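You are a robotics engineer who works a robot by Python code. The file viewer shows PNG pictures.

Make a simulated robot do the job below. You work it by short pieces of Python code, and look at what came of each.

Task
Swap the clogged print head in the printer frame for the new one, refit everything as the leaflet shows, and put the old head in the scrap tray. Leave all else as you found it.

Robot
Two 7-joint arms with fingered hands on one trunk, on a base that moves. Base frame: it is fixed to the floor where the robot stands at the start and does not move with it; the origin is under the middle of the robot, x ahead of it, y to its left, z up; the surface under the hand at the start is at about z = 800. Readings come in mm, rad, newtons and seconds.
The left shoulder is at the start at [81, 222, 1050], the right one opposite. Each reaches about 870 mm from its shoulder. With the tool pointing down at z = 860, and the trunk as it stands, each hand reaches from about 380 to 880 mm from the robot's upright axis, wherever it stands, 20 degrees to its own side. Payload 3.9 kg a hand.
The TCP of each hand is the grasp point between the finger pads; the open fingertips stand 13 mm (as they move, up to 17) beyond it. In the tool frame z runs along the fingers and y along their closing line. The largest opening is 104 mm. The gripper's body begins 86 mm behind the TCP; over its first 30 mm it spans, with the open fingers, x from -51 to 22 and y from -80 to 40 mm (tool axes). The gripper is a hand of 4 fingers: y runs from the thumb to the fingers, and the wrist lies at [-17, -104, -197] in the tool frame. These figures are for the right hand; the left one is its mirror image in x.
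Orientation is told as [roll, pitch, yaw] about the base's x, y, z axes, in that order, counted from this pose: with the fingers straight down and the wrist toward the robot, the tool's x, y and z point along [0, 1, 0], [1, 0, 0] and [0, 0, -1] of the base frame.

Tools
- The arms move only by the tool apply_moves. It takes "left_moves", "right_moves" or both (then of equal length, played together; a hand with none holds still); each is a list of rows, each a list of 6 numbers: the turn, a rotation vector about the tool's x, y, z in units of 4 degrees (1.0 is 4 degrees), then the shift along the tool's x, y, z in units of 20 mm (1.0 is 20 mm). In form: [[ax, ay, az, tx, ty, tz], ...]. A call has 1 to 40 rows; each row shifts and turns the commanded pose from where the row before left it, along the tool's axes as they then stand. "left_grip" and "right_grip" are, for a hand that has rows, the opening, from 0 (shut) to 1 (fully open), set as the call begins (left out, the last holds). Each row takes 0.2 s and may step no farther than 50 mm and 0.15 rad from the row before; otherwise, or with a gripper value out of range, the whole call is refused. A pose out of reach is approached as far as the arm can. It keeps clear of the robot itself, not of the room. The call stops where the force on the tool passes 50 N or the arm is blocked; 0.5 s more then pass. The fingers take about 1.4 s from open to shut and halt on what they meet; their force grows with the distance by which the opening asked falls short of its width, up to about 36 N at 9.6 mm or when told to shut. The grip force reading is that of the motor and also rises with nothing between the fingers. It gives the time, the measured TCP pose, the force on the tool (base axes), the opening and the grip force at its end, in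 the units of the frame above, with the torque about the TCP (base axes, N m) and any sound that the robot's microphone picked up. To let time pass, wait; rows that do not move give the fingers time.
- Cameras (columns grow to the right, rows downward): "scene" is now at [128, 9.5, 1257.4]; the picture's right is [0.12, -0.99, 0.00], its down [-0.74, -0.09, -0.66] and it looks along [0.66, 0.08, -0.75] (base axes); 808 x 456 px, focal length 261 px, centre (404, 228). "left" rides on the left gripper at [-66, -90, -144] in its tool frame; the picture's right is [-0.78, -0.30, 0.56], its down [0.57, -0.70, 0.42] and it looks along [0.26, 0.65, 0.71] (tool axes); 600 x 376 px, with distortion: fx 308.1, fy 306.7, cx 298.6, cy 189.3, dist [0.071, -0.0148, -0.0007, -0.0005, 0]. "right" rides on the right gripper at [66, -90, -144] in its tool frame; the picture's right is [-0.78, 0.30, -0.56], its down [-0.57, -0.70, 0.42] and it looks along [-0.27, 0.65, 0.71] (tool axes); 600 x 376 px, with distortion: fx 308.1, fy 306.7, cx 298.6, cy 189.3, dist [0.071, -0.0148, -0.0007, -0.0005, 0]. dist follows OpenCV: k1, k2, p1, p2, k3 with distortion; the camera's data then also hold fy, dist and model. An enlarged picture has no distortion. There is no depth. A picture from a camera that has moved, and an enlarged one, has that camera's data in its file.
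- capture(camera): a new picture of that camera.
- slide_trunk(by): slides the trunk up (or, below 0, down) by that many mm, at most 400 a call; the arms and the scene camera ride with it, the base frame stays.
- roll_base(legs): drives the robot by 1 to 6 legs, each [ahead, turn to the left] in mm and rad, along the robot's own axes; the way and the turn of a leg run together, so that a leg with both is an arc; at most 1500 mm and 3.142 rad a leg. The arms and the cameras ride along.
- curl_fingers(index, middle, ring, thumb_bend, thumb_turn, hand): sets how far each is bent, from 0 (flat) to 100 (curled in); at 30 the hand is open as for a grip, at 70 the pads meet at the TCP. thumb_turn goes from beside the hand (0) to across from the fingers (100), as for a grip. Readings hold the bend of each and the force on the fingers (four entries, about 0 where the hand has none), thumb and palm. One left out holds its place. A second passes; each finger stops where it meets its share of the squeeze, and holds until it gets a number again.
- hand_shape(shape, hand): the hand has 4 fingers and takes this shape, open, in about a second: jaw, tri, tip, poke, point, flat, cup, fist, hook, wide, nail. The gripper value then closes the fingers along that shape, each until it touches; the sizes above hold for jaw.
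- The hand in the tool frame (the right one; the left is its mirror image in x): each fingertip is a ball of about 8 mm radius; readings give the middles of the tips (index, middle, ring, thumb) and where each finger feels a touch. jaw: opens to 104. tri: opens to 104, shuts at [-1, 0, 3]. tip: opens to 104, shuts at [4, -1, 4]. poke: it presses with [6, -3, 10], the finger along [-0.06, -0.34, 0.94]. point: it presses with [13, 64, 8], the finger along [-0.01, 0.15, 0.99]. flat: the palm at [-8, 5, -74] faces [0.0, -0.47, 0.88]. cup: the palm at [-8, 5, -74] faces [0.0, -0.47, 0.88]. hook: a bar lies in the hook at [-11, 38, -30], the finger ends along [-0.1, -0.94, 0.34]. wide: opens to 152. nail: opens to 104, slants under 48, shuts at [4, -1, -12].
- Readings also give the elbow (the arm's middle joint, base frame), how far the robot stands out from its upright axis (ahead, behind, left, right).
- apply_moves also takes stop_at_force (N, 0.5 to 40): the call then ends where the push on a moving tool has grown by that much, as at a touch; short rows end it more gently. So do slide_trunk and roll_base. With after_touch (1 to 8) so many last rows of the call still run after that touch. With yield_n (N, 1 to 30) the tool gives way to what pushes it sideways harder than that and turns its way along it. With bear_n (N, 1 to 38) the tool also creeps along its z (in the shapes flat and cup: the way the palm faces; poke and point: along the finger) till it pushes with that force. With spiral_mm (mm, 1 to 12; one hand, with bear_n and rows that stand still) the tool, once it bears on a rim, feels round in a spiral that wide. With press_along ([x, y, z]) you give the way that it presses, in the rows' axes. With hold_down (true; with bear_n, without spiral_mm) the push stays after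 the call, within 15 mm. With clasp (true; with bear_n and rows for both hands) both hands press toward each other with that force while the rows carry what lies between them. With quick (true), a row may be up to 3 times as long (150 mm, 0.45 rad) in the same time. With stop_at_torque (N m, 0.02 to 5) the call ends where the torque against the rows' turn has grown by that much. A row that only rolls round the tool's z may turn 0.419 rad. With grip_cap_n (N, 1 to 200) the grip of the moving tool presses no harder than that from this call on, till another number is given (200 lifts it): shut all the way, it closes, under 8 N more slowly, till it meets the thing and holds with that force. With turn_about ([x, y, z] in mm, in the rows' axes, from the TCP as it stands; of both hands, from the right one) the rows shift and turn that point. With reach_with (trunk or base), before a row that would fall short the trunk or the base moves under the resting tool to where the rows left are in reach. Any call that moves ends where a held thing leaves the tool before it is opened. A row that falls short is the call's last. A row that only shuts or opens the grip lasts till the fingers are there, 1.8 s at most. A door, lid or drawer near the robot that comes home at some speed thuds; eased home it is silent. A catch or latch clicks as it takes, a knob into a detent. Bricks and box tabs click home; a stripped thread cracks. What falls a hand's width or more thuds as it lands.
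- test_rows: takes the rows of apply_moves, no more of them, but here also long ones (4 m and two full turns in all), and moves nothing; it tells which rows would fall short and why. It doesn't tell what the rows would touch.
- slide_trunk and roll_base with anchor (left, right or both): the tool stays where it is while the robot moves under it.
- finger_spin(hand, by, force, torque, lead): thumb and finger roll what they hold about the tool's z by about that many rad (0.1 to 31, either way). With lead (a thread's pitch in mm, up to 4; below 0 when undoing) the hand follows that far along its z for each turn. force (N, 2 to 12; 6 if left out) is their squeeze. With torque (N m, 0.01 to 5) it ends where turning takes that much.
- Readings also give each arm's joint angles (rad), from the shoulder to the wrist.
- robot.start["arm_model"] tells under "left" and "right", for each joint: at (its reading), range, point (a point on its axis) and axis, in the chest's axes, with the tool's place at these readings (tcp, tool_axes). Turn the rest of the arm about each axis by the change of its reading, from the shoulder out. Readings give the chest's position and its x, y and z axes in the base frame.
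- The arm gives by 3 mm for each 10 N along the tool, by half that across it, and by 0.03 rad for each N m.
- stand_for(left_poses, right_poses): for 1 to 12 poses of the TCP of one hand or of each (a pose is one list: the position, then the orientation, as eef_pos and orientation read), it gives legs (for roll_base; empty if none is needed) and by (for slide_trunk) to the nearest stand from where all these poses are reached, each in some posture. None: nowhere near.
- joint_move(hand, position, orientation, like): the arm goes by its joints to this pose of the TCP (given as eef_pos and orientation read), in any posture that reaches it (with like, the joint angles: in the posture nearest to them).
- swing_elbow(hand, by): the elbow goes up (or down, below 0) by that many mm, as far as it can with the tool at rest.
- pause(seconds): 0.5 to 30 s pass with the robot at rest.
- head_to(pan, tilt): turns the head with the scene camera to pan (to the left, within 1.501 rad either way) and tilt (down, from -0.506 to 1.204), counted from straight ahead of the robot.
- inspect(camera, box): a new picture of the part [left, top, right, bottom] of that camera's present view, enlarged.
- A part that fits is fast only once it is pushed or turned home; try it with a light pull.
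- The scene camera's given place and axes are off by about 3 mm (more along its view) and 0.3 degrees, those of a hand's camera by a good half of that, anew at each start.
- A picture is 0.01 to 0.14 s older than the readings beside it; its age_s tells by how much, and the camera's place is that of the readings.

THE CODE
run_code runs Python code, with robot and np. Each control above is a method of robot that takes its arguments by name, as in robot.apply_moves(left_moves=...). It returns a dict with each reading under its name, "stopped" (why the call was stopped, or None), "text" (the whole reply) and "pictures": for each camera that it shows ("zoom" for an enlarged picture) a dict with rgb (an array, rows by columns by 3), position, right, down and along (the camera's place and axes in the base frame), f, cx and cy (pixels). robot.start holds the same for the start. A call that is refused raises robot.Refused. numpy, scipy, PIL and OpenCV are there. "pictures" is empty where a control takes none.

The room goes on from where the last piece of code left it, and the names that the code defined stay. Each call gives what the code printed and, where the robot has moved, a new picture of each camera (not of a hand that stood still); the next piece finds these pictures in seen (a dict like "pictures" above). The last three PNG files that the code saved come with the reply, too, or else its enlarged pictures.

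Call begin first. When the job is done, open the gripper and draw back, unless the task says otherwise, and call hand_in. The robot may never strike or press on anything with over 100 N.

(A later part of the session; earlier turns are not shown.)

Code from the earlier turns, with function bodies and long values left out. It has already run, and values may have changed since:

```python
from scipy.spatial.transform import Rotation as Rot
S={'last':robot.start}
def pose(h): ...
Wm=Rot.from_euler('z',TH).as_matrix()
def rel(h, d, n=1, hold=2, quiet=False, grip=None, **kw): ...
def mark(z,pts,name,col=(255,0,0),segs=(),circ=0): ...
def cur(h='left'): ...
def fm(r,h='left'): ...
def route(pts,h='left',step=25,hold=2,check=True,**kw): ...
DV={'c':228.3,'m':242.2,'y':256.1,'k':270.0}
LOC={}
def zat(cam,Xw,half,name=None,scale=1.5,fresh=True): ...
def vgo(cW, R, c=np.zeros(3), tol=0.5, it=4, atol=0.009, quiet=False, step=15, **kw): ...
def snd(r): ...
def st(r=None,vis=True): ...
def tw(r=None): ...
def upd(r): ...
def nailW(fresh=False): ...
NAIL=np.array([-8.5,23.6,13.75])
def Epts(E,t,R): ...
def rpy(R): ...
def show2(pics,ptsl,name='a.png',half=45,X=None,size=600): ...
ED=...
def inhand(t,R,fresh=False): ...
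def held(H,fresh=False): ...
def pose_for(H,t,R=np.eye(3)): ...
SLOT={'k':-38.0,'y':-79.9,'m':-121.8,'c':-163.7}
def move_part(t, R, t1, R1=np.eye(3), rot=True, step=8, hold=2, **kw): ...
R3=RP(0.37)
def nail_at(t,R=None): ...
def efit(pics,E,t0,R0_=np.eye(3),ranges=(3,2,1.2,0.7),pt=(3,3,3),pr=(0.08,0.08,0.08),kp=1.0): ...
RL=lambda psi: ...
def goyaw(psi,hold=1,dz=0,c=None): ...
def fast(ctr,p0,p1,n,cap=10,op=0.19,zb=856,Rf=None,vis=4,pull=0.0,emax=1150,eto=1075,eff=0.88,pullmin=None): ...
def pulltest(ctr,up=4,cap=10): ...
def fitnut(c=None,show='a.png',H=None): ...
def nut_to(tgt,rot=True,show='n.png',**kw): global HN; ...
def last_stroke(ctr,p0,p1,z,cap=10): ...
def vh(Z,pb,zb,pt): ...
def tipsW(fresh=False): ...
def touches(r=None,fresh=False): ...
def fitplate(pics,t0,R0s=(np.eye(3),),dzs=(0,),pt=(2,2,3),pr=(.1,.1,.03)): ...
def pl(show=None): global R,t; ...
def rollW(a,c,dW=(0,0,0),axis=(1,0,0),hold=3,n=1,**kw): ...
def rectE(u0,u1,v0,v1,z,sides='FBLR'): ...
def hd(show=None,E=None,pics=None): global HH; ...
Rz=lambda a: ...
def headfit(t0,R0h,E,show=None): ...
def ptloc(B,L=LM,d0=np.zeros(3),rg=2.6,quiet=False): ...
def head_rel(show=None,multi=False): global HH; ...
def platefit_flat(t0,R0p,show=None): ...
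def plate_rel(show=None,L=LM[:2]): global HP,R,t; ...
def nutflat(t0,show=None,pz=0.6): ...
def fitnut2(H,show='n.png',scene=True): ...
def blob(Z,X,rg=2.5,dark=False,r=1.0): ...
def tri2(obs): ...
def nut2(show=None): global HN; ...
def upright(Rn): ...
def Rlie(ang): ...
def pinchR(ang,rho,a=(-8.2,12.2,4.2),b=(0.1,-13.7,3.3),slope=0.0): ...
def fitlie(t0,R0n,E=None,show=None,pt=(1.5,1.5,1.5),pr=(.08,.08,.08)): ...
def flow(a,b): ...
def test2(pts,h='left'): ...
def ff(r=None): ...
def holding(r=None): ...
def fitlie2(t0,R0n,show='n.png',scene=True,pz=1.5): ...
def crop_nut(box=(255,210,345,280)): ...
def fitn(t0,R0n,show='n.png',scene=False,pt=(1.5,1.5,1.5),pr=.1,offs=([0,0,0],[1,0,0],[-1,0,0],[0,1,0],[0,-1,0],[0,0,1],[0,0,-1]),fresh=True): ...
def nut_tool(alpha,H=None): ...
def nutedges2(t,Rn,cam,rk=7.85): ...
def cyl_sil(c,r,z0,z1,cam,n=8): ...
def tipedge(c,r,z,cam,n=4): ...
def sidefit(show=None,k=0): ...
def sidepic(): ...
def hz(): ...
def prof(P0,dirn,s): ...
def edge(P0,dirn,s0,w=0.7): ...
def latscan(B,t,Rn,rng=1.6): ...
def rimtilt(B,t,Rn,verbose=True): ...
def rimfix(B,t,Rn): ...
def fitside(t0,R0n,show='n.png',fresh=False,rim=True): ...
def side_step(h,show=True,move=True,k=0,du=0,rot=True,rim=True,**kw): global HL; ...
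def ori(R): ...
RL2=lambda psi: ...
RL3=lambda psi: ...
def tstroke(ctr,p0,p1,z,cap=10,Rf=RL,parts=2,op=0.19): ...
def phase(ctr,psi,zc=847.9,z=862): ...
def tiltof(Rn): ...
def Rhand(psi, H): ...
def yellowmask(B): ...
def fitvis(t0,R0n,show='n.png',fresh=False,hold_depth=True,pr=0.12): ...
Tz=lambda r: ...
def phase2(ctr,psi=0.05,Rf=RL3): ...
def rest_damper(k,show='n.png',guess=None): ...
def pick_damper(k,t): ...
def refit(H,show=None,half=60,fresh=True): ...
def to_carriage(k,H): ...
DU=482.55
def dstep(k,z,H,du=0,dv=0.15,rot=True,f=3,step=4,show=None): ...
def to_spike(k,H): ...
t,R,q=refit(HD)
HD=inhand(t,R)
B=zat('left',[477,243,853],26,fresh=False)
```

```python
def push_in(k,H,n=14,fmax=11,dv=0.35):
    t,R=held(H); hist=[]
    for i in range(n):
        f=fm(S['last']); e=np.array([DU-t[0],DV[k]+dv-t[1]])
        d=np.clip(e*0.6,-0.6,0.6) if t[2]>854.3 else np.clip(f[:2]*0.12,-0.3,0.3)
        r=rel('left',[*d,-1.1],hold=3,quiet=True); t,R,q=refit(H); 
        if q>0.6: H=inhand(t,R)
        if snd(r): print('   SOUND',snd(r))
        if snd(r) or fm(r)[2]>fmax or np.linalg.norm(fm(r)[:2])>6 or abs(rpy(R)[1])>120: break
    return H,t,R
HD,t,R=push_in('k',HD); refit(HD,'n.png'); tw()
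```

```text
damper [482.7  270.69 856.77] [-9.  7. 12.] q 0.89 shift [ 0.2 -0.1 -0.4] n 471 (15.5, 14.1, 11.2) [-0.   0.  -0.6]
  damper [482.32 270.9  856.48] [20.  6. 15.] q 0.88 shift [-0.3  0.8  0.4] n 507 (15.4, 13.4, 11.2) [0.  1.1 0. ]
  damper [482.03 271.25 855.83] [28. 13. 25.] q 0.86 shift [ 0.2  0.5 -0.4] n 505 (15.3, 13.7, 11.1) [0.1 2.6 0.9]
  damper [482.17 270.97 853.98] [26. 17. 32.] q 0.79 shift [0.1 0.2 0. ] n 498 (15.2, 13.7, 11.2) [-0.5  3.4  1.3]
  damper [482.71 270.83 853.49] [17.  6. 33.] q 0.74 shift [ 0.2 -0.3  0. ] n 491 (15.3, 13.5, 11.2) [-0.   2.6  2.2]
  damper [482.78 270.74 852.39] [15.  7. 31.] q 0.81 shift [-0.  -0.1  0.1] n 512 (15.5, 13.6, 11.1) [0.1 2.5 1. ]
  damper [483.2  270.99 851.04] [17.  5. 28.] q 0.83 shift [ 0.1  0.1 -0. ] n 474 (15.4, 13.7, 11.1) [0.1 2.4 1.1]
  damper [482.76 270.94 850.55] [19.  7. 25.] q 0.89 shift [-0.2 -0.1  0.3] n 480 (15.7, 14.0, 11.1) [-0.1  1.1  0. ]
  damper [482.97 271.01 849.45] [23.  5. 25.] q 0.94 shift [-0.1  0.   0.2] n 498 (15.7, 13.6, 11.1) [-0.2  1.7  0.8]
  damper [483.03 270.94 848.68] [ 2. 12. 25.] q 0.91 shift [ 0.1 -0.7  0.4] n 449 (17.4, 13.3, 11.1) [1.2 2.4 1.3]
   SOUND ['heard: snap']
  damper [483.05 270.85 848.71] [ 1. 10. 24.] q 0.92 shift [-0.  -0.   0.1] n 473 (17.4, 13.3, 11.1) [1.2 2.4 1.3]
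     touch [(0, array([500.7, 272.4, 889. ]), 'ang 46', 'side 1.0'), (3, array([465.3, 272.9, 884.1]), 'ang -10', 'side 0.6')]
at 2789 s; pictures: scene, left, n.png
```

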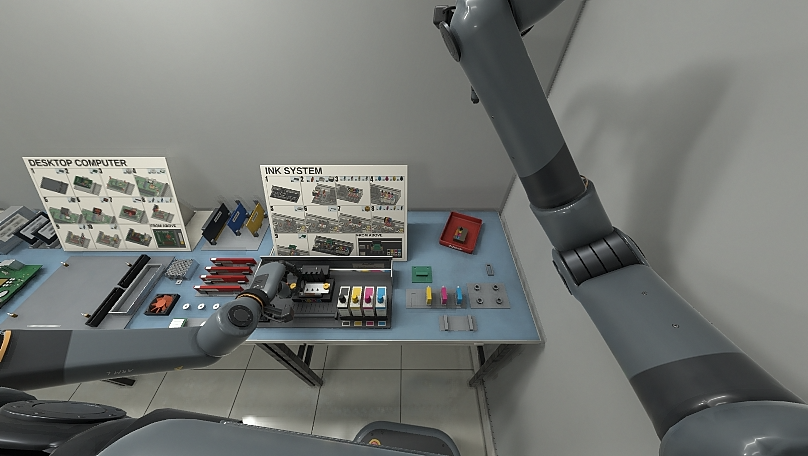

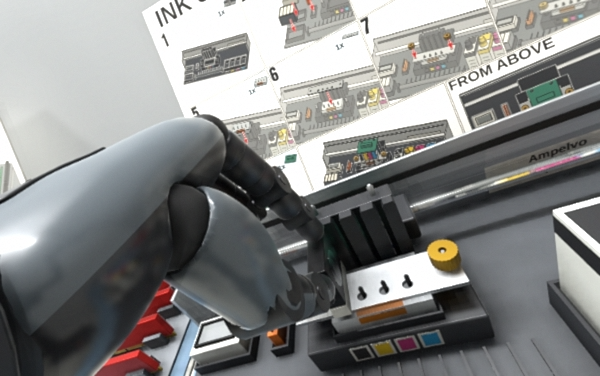

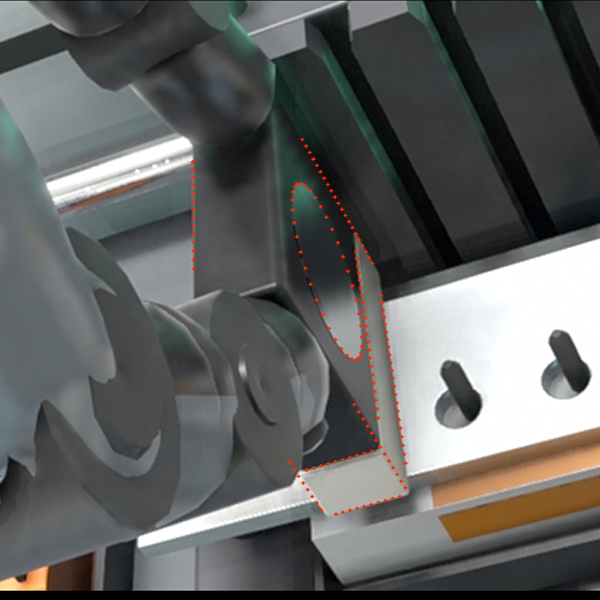

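```python
def home_and_release(k,H,press=5,pull=1.8):
    z0=cur()[2]
    for i in range(5):
        f=fm(S['last'])
        if f[2]>press: break
        r=rel('left',[np.clip(f[0]*0.15,-0.4,0.4),np.clip(f[1]*0.15,-0.4,0.4),-0.9],hold=3,quiet=True); print('   press',fm(r).round(1),snd(r))
    t,R,q=refit(H); H=inhand(t,R); zs=t[2]
    for i in range(9):
        f=fm(S['last']); r=rel('left',[np.clip(f[0]*0.15,-0.4,0.4),np.clip(f[1]*0.15,-0.4,0.4),1.2 if f[2]>2.5 else 0.6],hold=3,quiet=True); print('   pull',fm(r).round(1),snd(r))
        if fm(r)[2]<-pull or snd(r): break
    t,R,q=refit(H); held_=fm(r)[2]<-pull and not snd(r); print('  held against the pull:',held_,'rise %.2f'%(t[2]-zs))
    if not held_: return False
    r=rel('left',[0,0,-0.8],hold=1,quiet=True)
    r=upd(robot.apply_moves(left_moves=[[0]*6]*3,left_grip=0.0,grip_cap_n=3)); st(vis=False)
    r=upd(robot.apply_moves(left_moves=[[0]*6]*4,left_grip=0.31)); st(vis=False)
    r=rel('left',[0,0,8],n=4,hold=1,quiet=True,stop_at_force=5); st(vis=False)
    r=rel('left',[-2,0,22],n=3,hold=2,quiet=True); st(vis=False)
    return True
if home_and_release('k',HD):
    rest_damper('k',guess=np.array([DU,DV['k']+0.4,848.8]))
```

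```text
press [0.4 2.7 2.8] []
   press [0.1 1.8 4.2] []
   press [-0.6  1.4  5.8] []
  damper [483.12 270.89 848.66] [-1. 14. 24.] q 0.92 shift [-0. -0.  0.] n 485 (17.2, 14.3, 11.2) [-0.6  1.4  5.8]
   pull [-0.3  1.4  4.4] []
   pull [1.8 1.3 3. ] []
   pull [ 1.2 -1.3 -1.1] []
   pull [ 0.4 -1.7 -2.5] []
  damper [483.19 271.   848.48] [-4. 12. 26.] q 0.92 shift [-0.2 -0.2 -0.4] n 476 (16.7, 14.2, 11.1) [ 0.4 -1.7 -2.5]
  held against the pull: True rise -0.17
   Fm [ 0.8 -0.9 -1. ] fing [10.6, 7.0] bend [62.0, 59.0]  
   Fm [ 0.2 -0.4  0.2] fing [0.0, 0.2] bend [58.0, 58.0]  
   Fm [-0.6  0.2 -0.2] fing [0.0, 0.2] bend [58.0, 58.0]  
   Fm [-0.1  0.   0. ] fing [0.1, 0.0] bend [58.0, 58.0]  
  damper k [483.1 271.  848.5] [-1. 10. 23.] q 0.87 n 517
at 2801 s; pictures: scene, left, n.png
```

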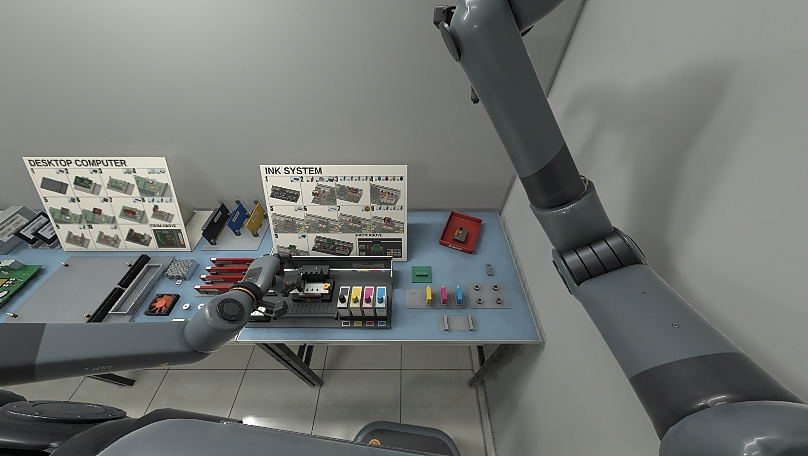

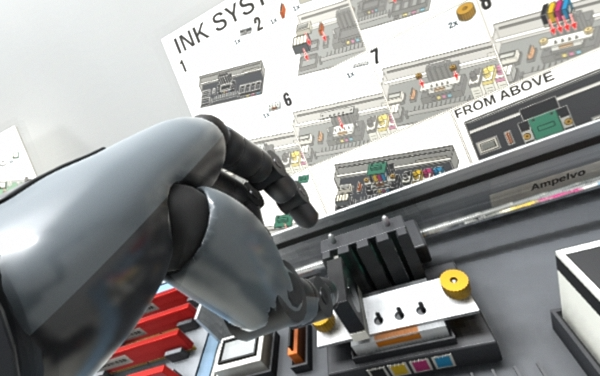

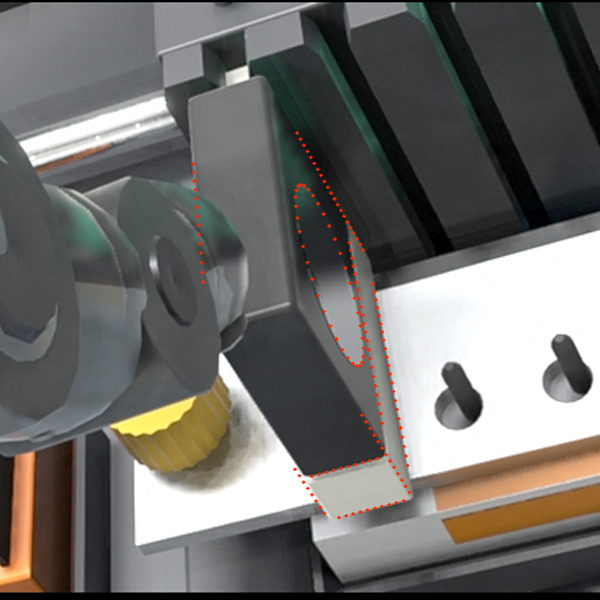

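```python
R3b=Wm@Rot.from_euler('z',0.06).as_matrix()@Wm.T@R3
def to_rest(k):
    c=cur()
    r=route([(np.array([c[0],c[1]-10,max(c[2],945)]),pose('left')[1]),nail_at([510,200,950],R3b),nail_at([515,-5,945],R3b),nail_at([495,SLOT[k],880],R3b)],step=25)
    return r
def pick_damper(k,t,dv=1.0):
    vgo([t[0]+19.5,t[1]+dv,t[2]+39+14],R3b,NAIL,it=2,stop_at_force=4,quiet=True)
    t,R,q=rest_damper(k,show=None,guess=t)
    if q<0.6: return None
    t[0]=t[0]-0.3
    vgo([t[0]+19.8,t[1]+dv,t[2]+39+4],R3b,NAIL,it=3)
    for i in range(12):
        r=rel('left',[0,0,-0.9],hold=1,quiet=True)
        if r['left_finger forces'][0]>3: break
    print('  nail',nailW(True).round(1),end=''); st(vis=False); tw()
    r=upd(robot.apply_moves(left_moves=[[0]*6]*6,left_grip=0.0,grip_cap_n=12)); st(); tw()
    for i in range(7):
        f=fm(r); r=rel('left',[np.clip(f[0]*0.15,-0.4,0.4),0,1.2],hold=2,quiet=True); st(vis=False)
        if i>0 and min(ff()[:2])<5: print('weak'); return None
    r=rel('left',[0,0,6],n=3,hold=3,quiet=True,stop_at_force=5); st(); tw()
    t,R,q=rest_damper(k,guess=t+[-1.5,0,9]); return inhand(t,R) if q>0.6 else None
r=to_rest('y'); t,R,q=rest_damper('y',show=None)
HD=pick_damper('y',t) if q>0.6 else None
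```

```text
l t2804.9 W [465.7 -76.9 884. ] o(mrad) [ -64. -367.  224.] F [-0.3 -0.4 -0.3] gap 32.5 gF 0.0   
  elbow [248.0, 286.9, 1068.0] [0.593, 0.387, -1.496, 1.731, -0.363, -1.682, 1.95]
  damper y [471.  -79.8 802.2] [-10.  11.  -7.] q 0.81 n 25
  damper y [470.1 -80.3 802.6] [-8. 21.  1.] q 0.87 n 59
vgo it 3 err [-0.68  0.06 -0.01] ang [8. 5. 1.] n 61 F [ 1.1 -0.5  0.2]
  nail [488.3 -79.9 840.6]   Fm [-0.5  0.2  3.3] fing [3.5, 0.0] bend [58.0, 58.0]  
     touch [(0, array([484.3, -80.5, 842.7]), 'ang 82', 'side 0.3')]
   Fm [ 1.1 -0.   6.1] fing [17.6, 11.3] bend [59.0, 62.0] idx [484.1 -80.5 848.9] th [446.3 -78.8 835.1]  
     touch [(0, array([485.8, -77.4, 842.3]), 'ang 75', 'side 3.2'), (3, array([452.3, -79.9, 835.5]), 'ang -4', 'side -1.1')]
   Fm [ 0.7 -0.2  4.7] fing [16.8, 11.4] bend [59.0, 63.0]  
   Fm [0.8 0.1 3.3] fing [16.3, 11.2] bend [59.0, 63.0]  
   Fm [ 0.6 -0.2  1.2] fing [15.9, 11.2] bend [59.0, 63.0]  
   Fm [ 1.2 -0.2 -0.3] fing [16.1, 10.7] bend [60.0, 63.0]  
   Fm [ 0.4 -0.4  0.3] fing [13.6, 12.0] bend [60.0, 63.0]  
   Fm [-0.   0.   0.2] fing [13.9, 12.5] bend [60.0, 63.0]  
   Fm [ 0.3  0.2 -0.5] fing [14.0, 12.5] bend [60.0, 63.0]  
   Fm [-0.  -0.2 -0.1] fing [13.9, 12.5] bend [60.0, 63.0] idx [484.  -79.6 859.9] th [446.5 -78.6 847.1]  
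     touch [(0, array([487.4, -75.7, 852.7]), 'ang 65', 'side 3.9'), (3, array([451.9, -79.3, 846.8]), 'ang 3', 'side -0.7')]
  damper y [469.1 -76.  812.5] [73. 29. 41.] q 0.87 n 66
at 2823 s; pictures: scene, left, n.png
```

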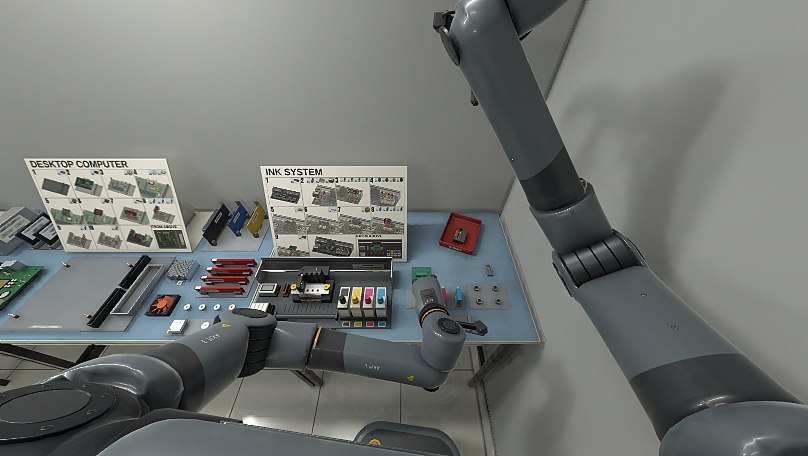

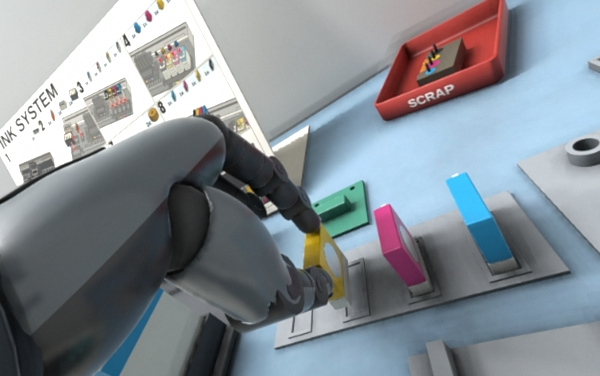

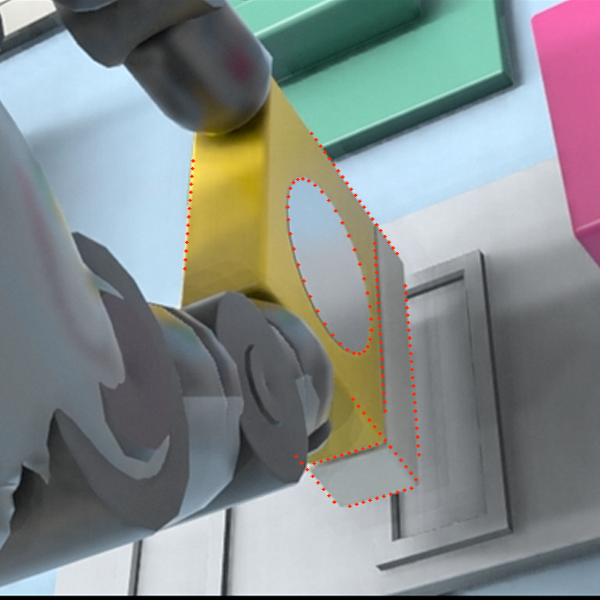

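```python
DU=482.9
def dstep(k,z,H,du=0,dv=0.75,rot=True,f=3,step=4,show=None):
    t,R,q=refit(H)
    if q>0.6: H=inhand(t,R)
    else: t,R=held(H)
    r=move_part(t,R,[DU+du,DV[k]+dv,z],rot=rot and np.abs(rpy(R)).max()>12,step=step,hold=3,stop_at_force=f)
    if r['stopped'] or snd(r): print('   ->',r['stopped'],snd(r),fm(r).round(1))
    return H,r
def to_carriage(k,H):
    t,_=held(H)
    r=route([pose_for(H,[t[0],t[1],t[2]+12],_),pose_for(H,[t[0]+3,t[1],860]),pose_for(H,[495,-15,915])],step=16,hold=0)
    if r is None or r['stopped'] or min(ff()[:2])<4: print('check',ff()); return
    r=route([pose_for(H,[495,200,915]),pose_for(H,[481,DV[k],912]),pose_for(H,[481,DV[k]+0.5,899])],step=18); print(ff()); return r
r=upd(robot.pause(seconds=1)); t,R,q=refit(HD); HD=inhand(t,R)
r=to_carriage('y',HD)
if r and not r['stopped']: HD,t,R=to_spike('y',HD)
```

```text
damper [468.91 -76.22 812.29] [73. 30. 43.] q 0.88 shift [ 0.1  0.1 -0.1] n 56 (13.9, 12.4, 17.6) [-0.2 -0.1  0.1]
l t2826.1 W [486.3 -12.5 959.7] o(mrad) [-143. -381.  212.] F [-0.7  0.2 -0.1] gap 17.6 gF 11.9   
  elbow [238.0, 372.3, 1105.9] [0.581, 0.698, -1.384, 2.089, -0.347, -1.63, 1.881]
l t2830.3 W [474.2 259.9 942.1] o(mrad) [-143. -381.  204.] F [-0.5 -0.1 -0.5] gap 17.6 gF 11.5   
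  elbow [99.0, 512.7, 1301.5] [0.206, 1.67, -1.246, 2.265, -0.606, -0.949, 2.389]
(13.7, 12.5, 17.6)
  damper [482.22 258.63 897.87] [ 25.   8. -31.] q 0.97 shift [-0.2  1.4  0. ] n 578 (13.7, 12.5, 17.6) [ 0.2  0.1 -0.2]
  damper [482.9  256.15 891.74] [1. 3. 2.] q 0.96 shift [-0.1  0.1  0.1] n 560 (13.6, 12.5, 17.6) [-0.1 -0.  -0. ]
  damper [482.98 256.06 889.5 ] [-6.  2. 21.] q 0.97 shift [ 0.1 -0.6  0.1] n 577 (13.8, 12.5, 17.6) [-0.1  0.2 -0. ]
  damper [483.23 256.9  883.51] [-4. -9. -1.] q 0.97 shift [-0.   0.   0.1] n 558 (13.8, 12.6, 17.6) [-0.1 -0.2  0.1]
  damper [481.98 257.06 870.22] [-3. -7. -1.] q 0.96 shift [-0.1 -0.1  0.2] n 532 (13.8, 12.6, 17.6) [-0.3 -0.2 -0.3]
  damper [483.02 256.74 858.35] [  1. -13.   2.] q 0.96 shift [-0.1 -0.   0.2] n 487 (14.1, 12.7, 17.6) [0.3 0.1 0.4]
at 2837 s; pictures: scene, left, n.png
```

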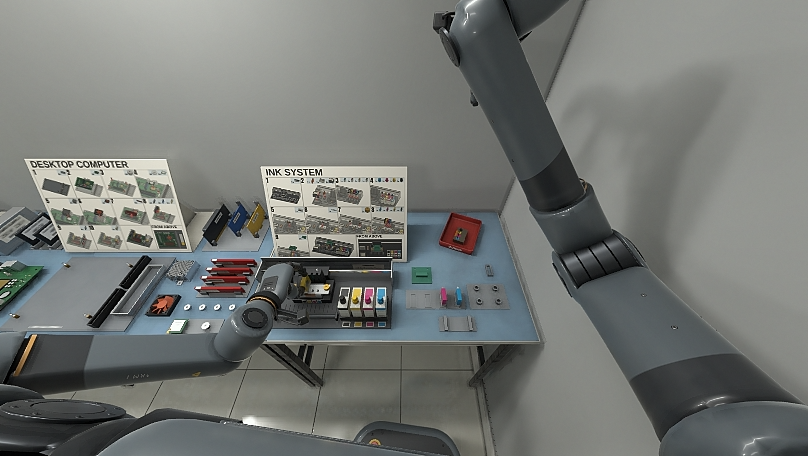

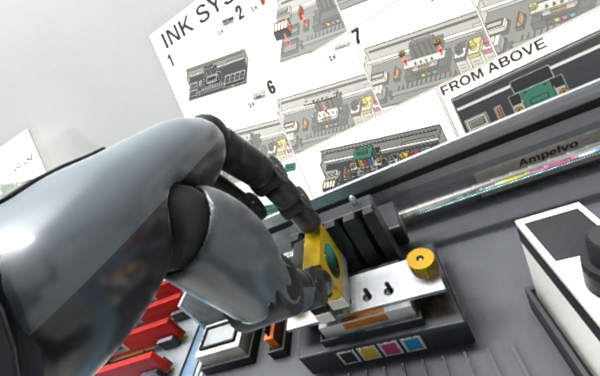

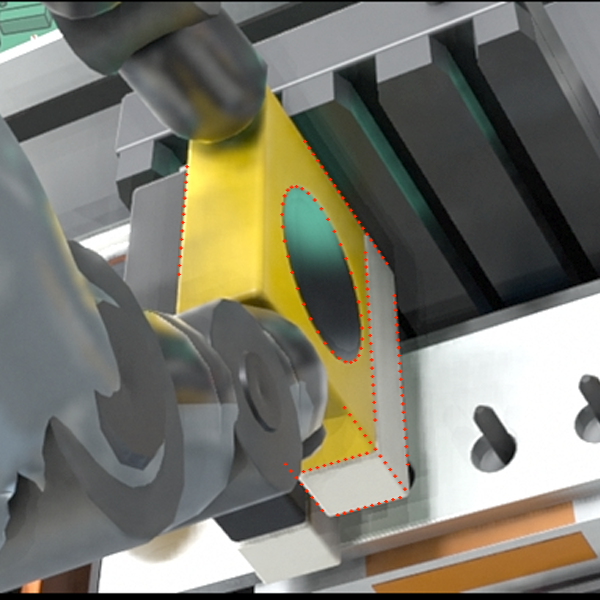

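```python
HD,t,R=push_in('y',HD,dv=0.6)
if snd(S['last']):
    if home_and_release('y',HD): rest_damper('y',guess=np.array([DU,DV['y']+0.7,848.7]))
else: refit(HD,'n.png'); tw()
```

```text
damper [482.08 256.82 857.25] [  2. -14.   3.] q 0.96 shift [-0.1 -0.   0.1] n 495 (14.0, 12.6, 17.6) [ 0. -0.  0.]
  damper [483.44 257.26 855.81] [  2. -12.   0.] q 0.96 shift [ 0.2  0.1 -0.2] n 483 (14.0, 12.6, 17.6) [ 0.2  0.  -0.3]
  damper [482.67 257.33 854.41] [  3. -13.   2.] q 0.94 shift [ 0.1  0.  -0.1] n 480 (14.0, 12.6, 17.6) [ 0.4 -0.4 -0.1]
  damper [482.71 256.97 853.59] [ 12. -14.   9.] q 0.97 shift [-0.1  0.2  0.3] n 484 (13.9, 12.5, 17.9) [-0.1  1.2  0.1]
  damper [482.95 257.01 851.98] [  9. -14.   7.] q 0.89 shift [-0.1 -0.1 -0. ] n 492 (13.8, 12.5, 17.9) [0.4 0.8 0.2]
  damper [483.03 257.03 851.98] [  7. -13.   8.] q 0.90 shift [ 0.  -0.1 -0.1] n 500 (14.0, 12.8, 17.9) [-0.3  0.5 -0.1]
  damper [482.85 256.85 850.18] [  5. -10.   9.] q 0.98 shift [-0.  -0.1  0. ] n 483 (14.2, 12.7, 17.9) [-0.   0.1  0.1]
  damper [482.71 256.68 849.17] [-9.  9.  7.] q 0.96 shift [-0.3 -0.5  0.4] n 456 (15.5, 13.6, 18.0) [ 0.   0.3 -0.1]
   SOUND ['heard: snap']
   press [ 1.   0.4 -0.3] []
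   press [0.1 0.4 2.9] []
   press [-0.1  0.4  4.3] []
   press [-0.7  0.5  4.5] []
   press [-0.3  0.5  6.3] []
  damper [482.77 256.6  849.08] [-9.  9.  6.] q 0.94 shift [-0.   0.   0.5] n 480 (16.0, 13.5, 18.0) [-0.3  0.5  6.3]
   pull [0.  0.7 5.2] []
   pull [0.2 0.6 2.8] []
   pull [0.4 0.5 0.9] []
   pull [ 0.5 -0.5 -0.8] []
   pull [-0.3 -0.4 -1.9] []
  damper [482.74 256.79 849.05] [-9.  8.  6.] q 0.95 shift [-0.1 -0.  -0.3] n 475 (14.9, 13.1, 18.0) [-0.3 -0.4 -1.9]
  held against the pull: True rise -0.02
   Fm [ 0.2 -0.2 -1.1] fing [7.1, 5.2] bend [59.0, 62.0]  
   Fm [-0.  -0.   0.1] fing [0.0, 0.0] bend [57.0, 58.0]  
   Fm [-0.2  0.6 -0.5] fing [0.0, 0.1] bend [57.0, 58.0]  
   Fm [-0.2  0.5  0.1] fing [0.0, 0.0] bend [57.0, 58.0]  
  damper y [483.4 256.9 848.2] [-9. 14.  5.] q 0.94 n 530
at 2859 s; pictures: scene, left, n.png
```

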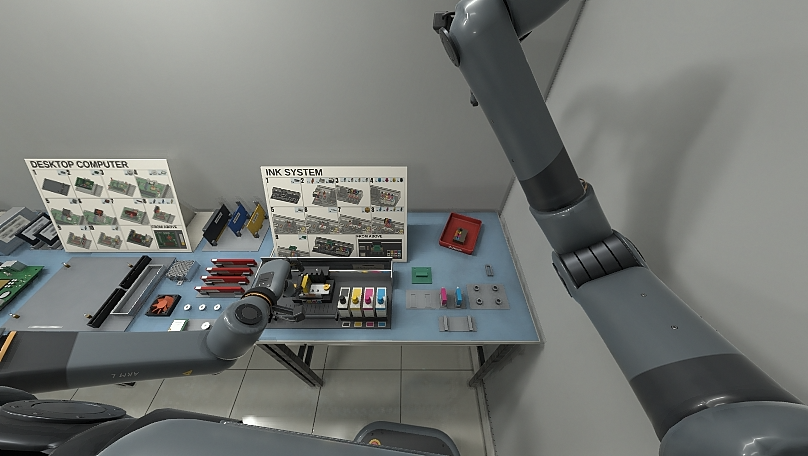

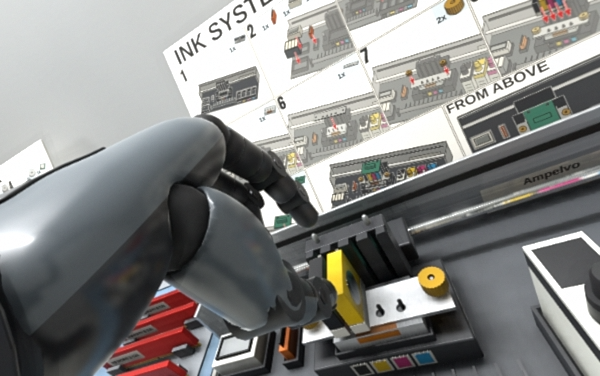

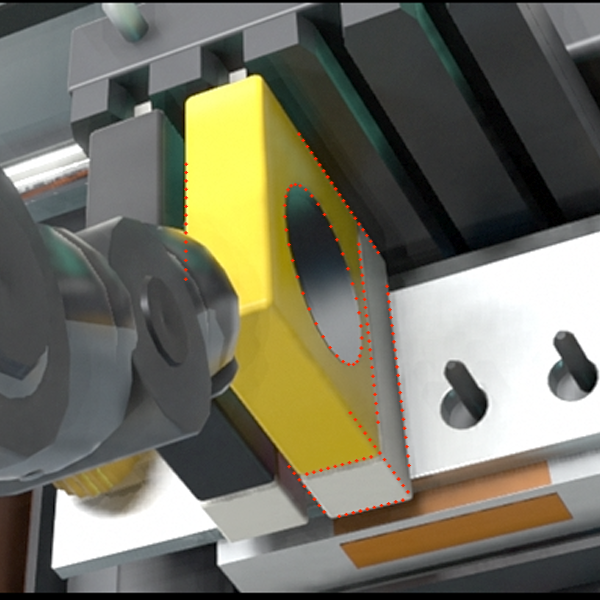

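```python
r=to_rest('m'); t,R,q=rest_damper('m',show=None)
HD=pick_damper('m',t) if q>0.6 else None
```

```text
l t2863.4 W [ 468.5 -119.1  883.2] o(mrad) [ -58. -367.  219.] F [0.2 0.2 0.1] gap 30.7 gF 0.0   
  elbow [257.0, 247.2, 1068.3] [0.646, 0.255, -1.508, 1.604, -0.318, -1.696, 1.953]
  damper m [ 470.3 -122.2  802.6] [-8. 18. 22.] q 0.88 n 23
  damper m [ 470.1 -122.1  803.4] [-4. 30. 32.] q 0.96 n 36
vgo it 3 err [-0.56 -0.63 -0.  ] ang [0. 0. 2.] n 36 F [ 0.3 -0.4 -0.8]
  nail [ 489.7 -120.9  840.7]   Fm [1.2 0.7 2.6] fing [3.1, 0.0] bend [58.0, 58.0]  
     touch [(0, array([ 485.7, -121.2,  842.9]), 'ang 87', 'side 0.8')]
   Fm [2.1 0.5 6.7] fing [18.0, 11.4] bend [59.0, 62.0] idx [ 482.7 -122.3  848.9] th [ 446.  -121.6  836.6]  
     touch [(0, array([ 486.6, -118.8,  843. ]), 'ang 56', 'side 3.5'), (3, array([ 452.1, -121.5,  837. ]), 'ang -4', 'side 0.1')]
   Fm [2.9 0.7 7. ] fing [18.2, 11.3] bend [59.0, 62.0]  
   Fm [1.8 0.4 4.9] fing [16.6, 11.9] bend [60.0, 62.0]  
   Fm [1.6 0.3 3.5] fing [16.3, 12.4] bend [60.0, 62.0]  
   Fm [ 0.9 -0.3  1.1] fing [16.3, 12.6] bend [60.0, 62.0]  
   Fm [ 1.3 -0.4 -0.9] fing [15.5, 12.4] bend [60.0, 62.0]  
   Fm [ 0.1  0.2 -0.3] fing [14.9, 13.8] bend [60.0, 61.0]  
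   Fm [-0.2 -0.  -0.2] fing [14.8, 13.8] bend [60.0, 61.0]  
   Fm [ 0.3 -0.2  0. ] fing [15.0, 13.8] bend [60.0, 61.0] idx [ 481.6 -122.6  857.4] th [ 445.5 -122.   846.8]  
     touch [(0, array([ 485.5, -117.5,  851.5]), 'ang 56', 'side 5.2'), (3, array([ 451.8, -121.5,  847.2]), 'ang -4', 'side 0.5')]
  damper m [ 469.  -120.1  810.6] [53. 27. 50.] q 0.89 n 35
at 2882 s; pictures: scene, left, n.png
```

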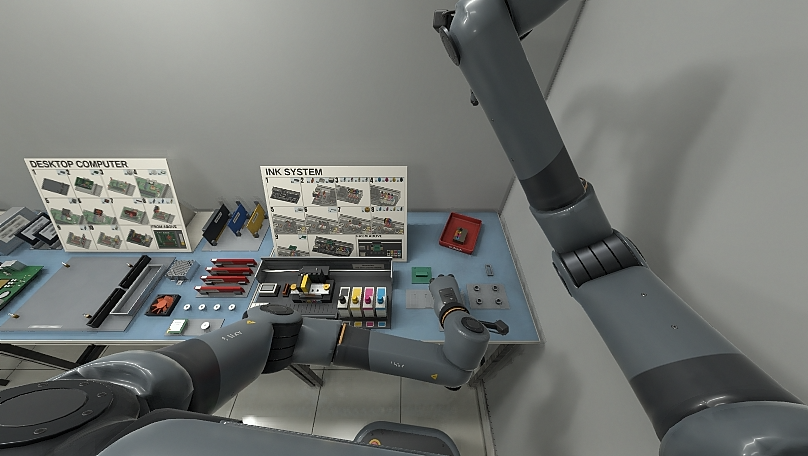

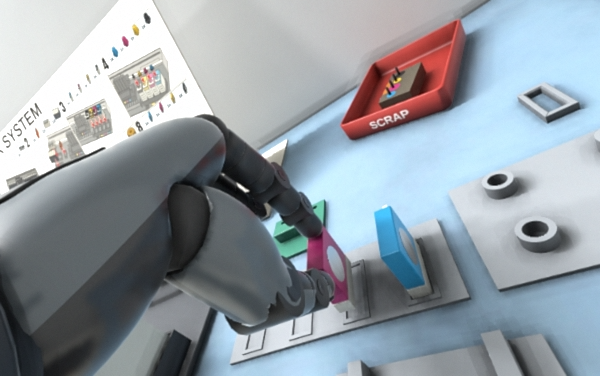

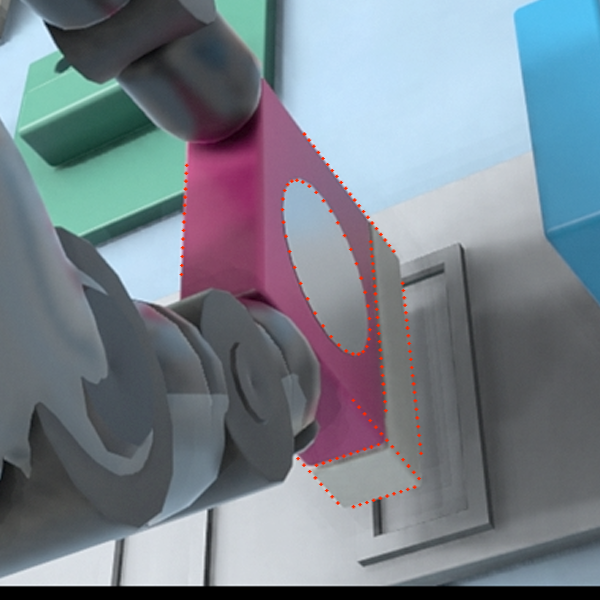

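```python
r=upd(robot.pause(seconds=1)); t,R,q=refit(HD); HD=inhand(t,R)
r=to_carriage('m',HD)
if r and not r['stopped']: HD,t,R=to_spike('m',HD)
```

```text
damper [ 468.62 -119.28  810.33] [65. 36. 20.] q 0.86 shift [-0.1  1.1 -0.2] n 32 (15.2, 13.9, 11.7) [-0.1 -0.1 -0.3]
l t2886.0 W [485.9  -9.3 960.5] o(mrad) [-129. -386.  230.] F [ 0.9  0.8 -0.4] gap 11.7 gF 12.1   
  elbow [241.5, 369.7, 1106.3] [0.592, 0.696, -1.396, 2.091, -0.342, -1.667, 1.892]
l t2890.1 W [474.2 246.7 946.3] o(mrad) [-132. -392.  220.] F [ 0.3 -0.8 -0.1] gap 11.0 gF 11.6   
  elbow [105.1, 512.6, 1288.8] [0.234, 1.623, -1.264, 2.297, -0.562, -1.035, 2.323]
(14.7, 13.6, 11.0)
  damper [481.47 243.15 900.14] [ 20. -10.  24.] q 0.95 shift [-0.1  0.2  0.2] n 575 (14.7, 13.6, 11.0) [ 0.3 -0.  -0.3]
  damper [483.16 242.74 889.42] [ 3. -4.  4.] q 0.95 shift [ 0.1  0.1 -0. ] n 596 (14.6, 13.6, 11.0) [ 0.4 -0.  -0.6]
  damper [482.58 243.14 890.19] [ 3. -5.  3.] q 0.96 shift [-0. -0.  0.] n 569 (14.7, 13.7, 11.0) [-0.   0.2 -0. ]
  damper [482.67 242.89 883.44] [ 2. -2.  3.] q 0.97 shift [-0.  0. -0.] n 561 (15.0, 13.9, 11.1) [-0.1  0.2 -0.1]
  damper [482.15 242.88 870.81] [16.  4.  3.] q 0.93 shift [-0.2  0.4  0.3] n 547 (15.4, 14.3, 12.3) [ 0.3 -0.1  0.1]
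  damper [483.26 243.21 857.32] [-1.  4.  5.] q 0.94 shift [ 0.1 -0.1 -0.2] n 482 (15.6, 14.0, 12.3) [ 0.4  0.5 -0.4]
at 2897 s; pictures: scene, left, n.png
```

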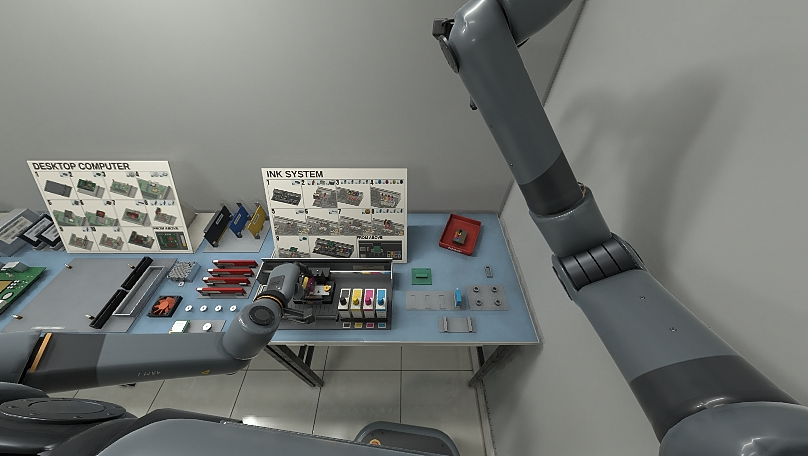

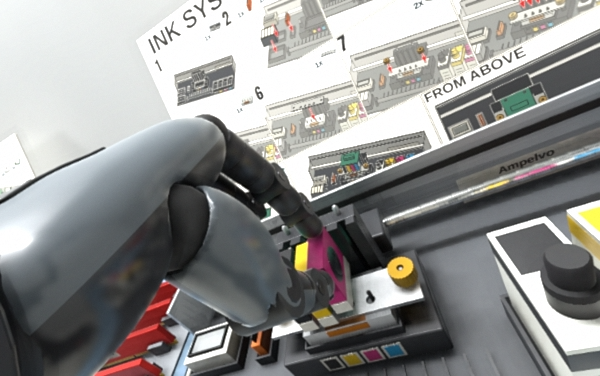

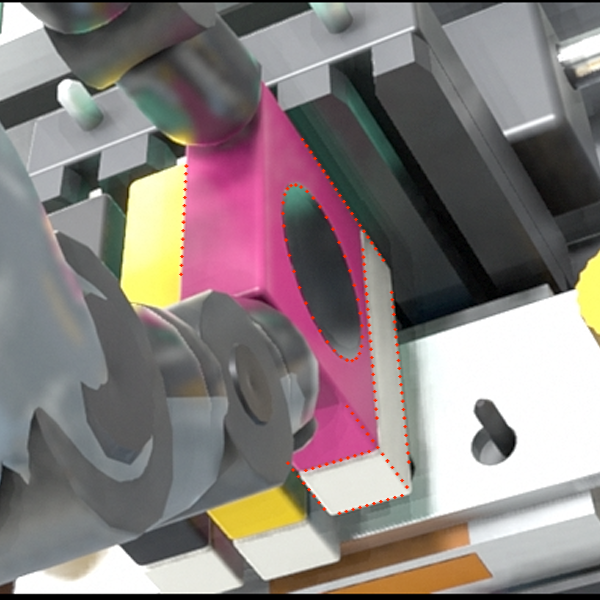

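```python
HD,t,R=push_in('m',HD,dv=0.6)
if snd(S['last']):
    if home_and_release('m',HD): rest_damper('m',guess=np.array([DU,DV['m']+0.7,848.7]))
else: refit(HD,'n.png'); tw()
```

```text
damper [482.42 243.35 855.98] [-1.  6.  6.] q 0.95 shift [ 0.   0.  -0.1] n 458 (15.4, 13.9, 12.3) [-0.2  0.  -0.4]
  damper [483.55 244.1  854.93] [  3.  -0. -26.] q 0.95 shift [-0.1  0.7  0. ] n 501 (15.3, 13.8, 11.8) [-0.1  0.3 -0.3]
  damper [483.03 244.25 854.57] [ 18.   1. -24.] q 0.97 shift [ 0.2  0.6 -0.2] n 489 (15.5, 14.1, 11.8) [0.3 0.6 0.1]
  damper [482.64 242.87 854.05] [16. -0. 23.] q 0.94 shift [-0.2 -1.   0.4] n 513 (15.2, 13.9, 11.8) [0.4 1.8 0.6]
  damper [482.58 243.07 853.24] [17.  2. 10.] q 0.88 shift [-0.3  0.2  0.2] n 513 (15.2, 13.9, 11.5) [0.3 2.4 0.9]
  damper [482.72 242.89 851.29] [ 1. -0.  2.] q 0.89 shift [ 0.1 -0.4 -0.2] n 509 (15.5, 13.9, 11.5) [-0.2  0.8  0.2]
  damper [482.89 242.81 850.34] [ 3. -4.  7.] q 0.94 shift [-0.1 -0.   0.2] n 458 (15.5, 13.8, 11.5) [0.1 1.4 1.1]
  damper [483.06 242.78 848.64] [-8.  6.  1.] q 0.95 shift [-0.2 -0.4  0.2] n 475 (17.0, 14.5, 11.4) [ 0.7  1.3 -0.1]
   SOUND ['heard: snap']
   press [ 1.2  2.1 -0. ] []
   press [0.3 1.3 2.9] []
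   press [0.4 1.4 2.8] []
   press [0.1 1.3 4.8] []
   press [-0.5  1.5  6.7] []
  damper [483.09 242.85 848.67] [-9.  7. -0.] q 0.96 shift [0.3 0.2 0.4] n 464 (17.0, 14.9, 11.2) [-0.5  1.5  6.7]
   pull [0.1 0.3 4.5] []
   pull [0.9 0.6 2.9] []
   pull [ 0.4 -1.2  0.7] []
   pull [ 0.2 -1.1 -1.4] []
   pull [-0.  -1.1 -2.1] []
  damper [482.96 242.74 848.73] [-11.   9.  -0.] q 0.97 shift [ 0.  -0.2 -0.2] n 456 (16.9, 15.3, 11.4) [-0.  -1.1 -2.1]
  held against the pull: True rise 0.06
   Fm [ 0.4 -0.4  0.2] fing [9.1, 6.6] bend [60.0, 61.0]  
   Fm [ 0.4 -0.2  0.4] fing [0.1, 0.1] bend [58.0, 57.0]  
   Fm [-0.1  0.7  0.2] fing [0.1, 0.0] bend [58.0, 57.0]  
   Fm [-0.3  0.2  0.1] fing [0.0, 0.1] bend [58.0, 57.0]  
  damper m [483.5 243.1 848. ] [-10.  12.  -1.] q 0.95 n 547
at 2919 s; pictures: scene, left, n.png
```

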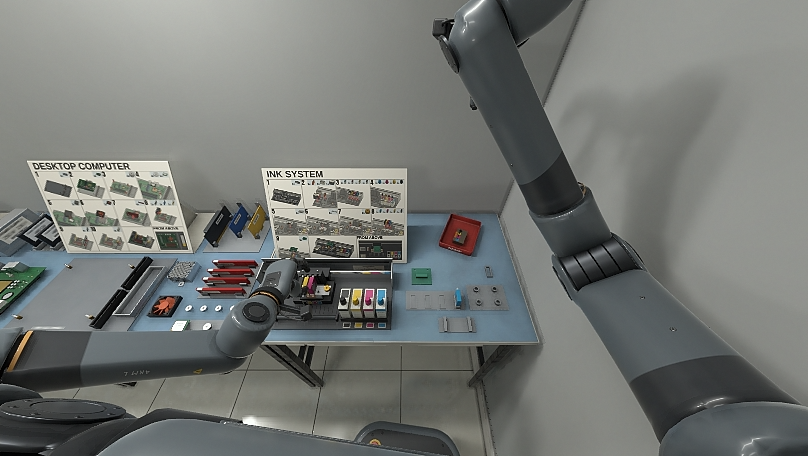

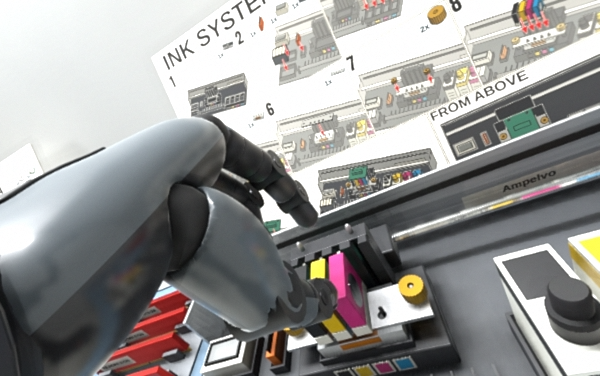

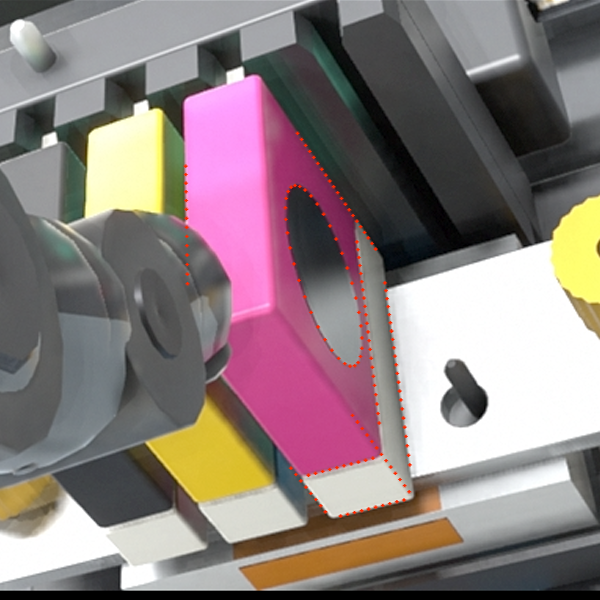

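```python
r=to_rest('c'); t,R,q=rest_damper('c',show=None)
HD=pick_damper('c',t) if q>0.6 else None
```

```text
l t2923.7 W [ 466.8 -161.6  885.4] o(mrad) [ -59. -369.  221.] F [-0.6  0.4 -0.6] gap 33.7 gF 0.0   
  elbow [259.0, 203.8, 1068.1] [0.668, 0.108, -1.496, 1.456, -0.312, -1.693, 1.946]
  damper c [ 470.3 -164.7  802.6] [ -7.  22. -10.] q 0.87 n 0
  damper c [ 469.5 -163.6  803.9] [ -3.   9. -21.] q 0.91 n 0
vgo it 3 err [-0.46  0.44  0.92] ang [1. 5. 2.] n 21 F [0.4 0.3 0.4]
  nail [ 488.7 -164.5  840.8]   Fm [0.4 0.3 3.9] fing [3.6, 0.0] bend [58.0, 57.0]  
     touch [(0, array([ 485.3, -165.5,  843.5]), 'ang 85', 'side -0.5')]
   Fm [1.4 0.3 5.4] fing [15.1, 8.9] bend [59.0, 62.0] idx [ 483.5 -164.9  848.1] th [ 445.  -164.2  835. ]  
     touch [(0, array([ 485.6, -162. ,  840.7]), 'ang 74', 'side 2.8'), (3, array([ 452.8, -163.9,  834.8]), 'ang 2', 'side 0.2')]
   Fm [1.6 0.1 3.6] fing [14.9, 9.5] bend [59.0, 62.0]  
   Fm [ 1.  -0.2  1.5] fing [15.0, 10.0] bend [59.0, 62.0]  
   Fm [ 1.4 -0.5 -0.5] fing [14.2, 10.4] bend [59.0, 62.0]  
   Fm [ 0.2 -0.3 -0.1] fing [13.0, 11.4] bend [60.0, 62.0]  
   Fm [ 0.2 -0.1 -0.2] fing [13.0, 11.4] bend [60.0, 62.0]  
   Fm [-0.3  0.1 -0. ] fing [13.0, 11.4] bend [60.0, 62.0]  
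   Fm [-0.2  0.3 -0. ] fing [13.1, 11.5] bend [60.0, 62.0]  
   Fm [ 0.2 -0.2 -0.5] fing [13.0, 11.4] bend [60.0, 62.0] idx [ 484.6 -165.1  858.8] th [ 447.  -163.9  846.3]  
     touch [(0, array([ 488.2, -160.2,  851.8]), 'ang 63', 'side 4.9'), (3, array([ 451.8, -163.3,  846.9]), 'ang -7', 'side 0.6')]
  damper c [ 469.5 -161.1  813.1] [70. 35. 25.] q 0.89 n 0
at 2942 s; pictures: scene, left, n.png
```

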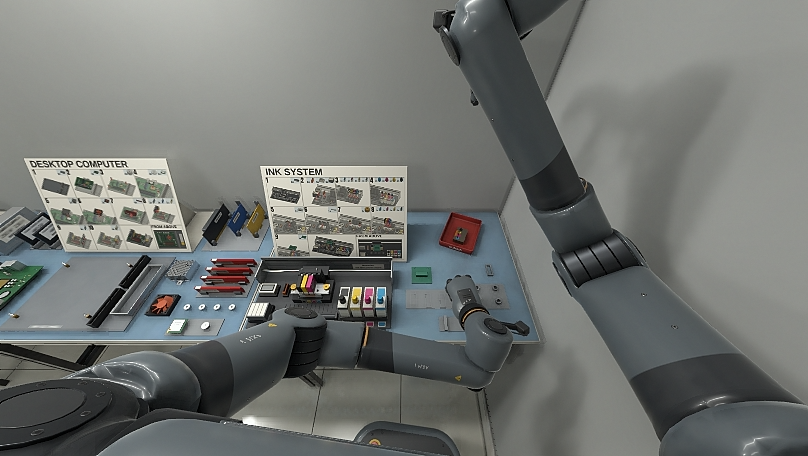

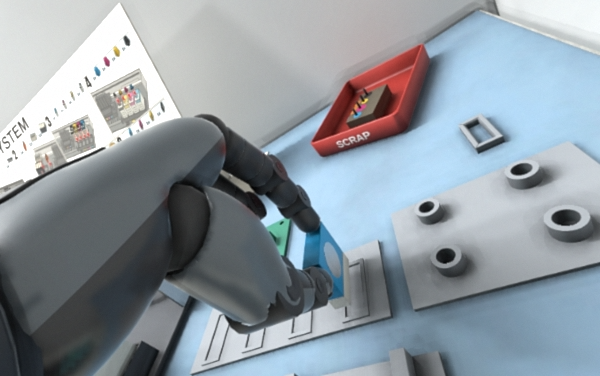

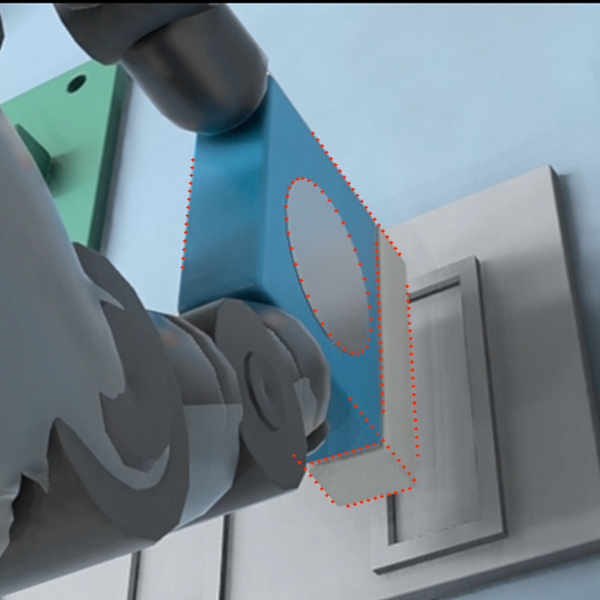

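```python
r=upd(robot.pause(seconds=1)); t,R,q=refit(HD); HD=inhand(t,R)
r=to_carriage('c',HD)
if r and not r['stopped']: HD,t,R=to_spike('c',HD)
```

```text
damper [ 469.86 -160.88  812.53] [69. 37. 23.] q 0.92 shift [ 0.5  0.3 -0.6] n 0 (13.0, 11.5, 21.6) [ 0.3 -0.  -0.2]
l t2946.0 W [486.3 -11.6 957.5] o(mrad) [-140. -390.  229.] F [-0.5  0.2 -0.7] gap 21.6 gF 12.4   
  elbow [239.0, 367.8, 1105.6] [0.586, 0.693, -1.4, 2.084, -0.356, -1.656, 1.901]
l t2949.7 W [472.  233.  944.2] o(mrad) [-138. -391.  221.] F [-0.5  0.3 -0.1] gap 21.5 gF 12.4   
  elbow [109.3, 509.9, 1277.2] [0.262, 1.583, -1.292, 2.306, -0.553, -1.072, 2.297]
(12.5, 11.3, 21.5)
  damper [480.73 229.15 901.3 ] [22.  7. -3.] q 0.96 shift [-0.4  0.7  0.1] n 530 (12.5, 11.3, 21.5) [-0.4 -0.2 -0.1]
  damper [482.4  229.02 891.28] [-1. -4.  4.] q 0.95 shift [-0.1 -0.   0.2] n 545 (12.5, 11.3, 21.5) [ 0.1 -0.1 -0.1]
  damper [482.69 229.02 889.99] [-1. -5.  4.] q 0.96 shift [-0. -0.  0.] n 548 (12.5, 11.3, 21.5) [-0.1 -0.1 -0.1]
  damper [483.14 229.39 882.88] [ 0. -7.  5.] q 0.96 shift [-0.   0.   0.1] n 538 (12.6, 11.4, 21.5) [-0.2  0.1 -0.1]
  damper [482.28 228.61 869.85] [ 1. -8.  3.] q 0.96 shift [-0.1 -0.   0.1] n 511 (12.5, 11.4, 21.5) [-0.   0.2 -0.1]
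  damper [483.36 229.28 857.05] [  4. -11.   5.] q 0.96 shift [ 0.5  0.1 -0.5] n 503 (12.7, 11.2, 21.5) [ 0.1 -0.2 -0.1]
at 2956 s; pictures: scene, left, n.png
```

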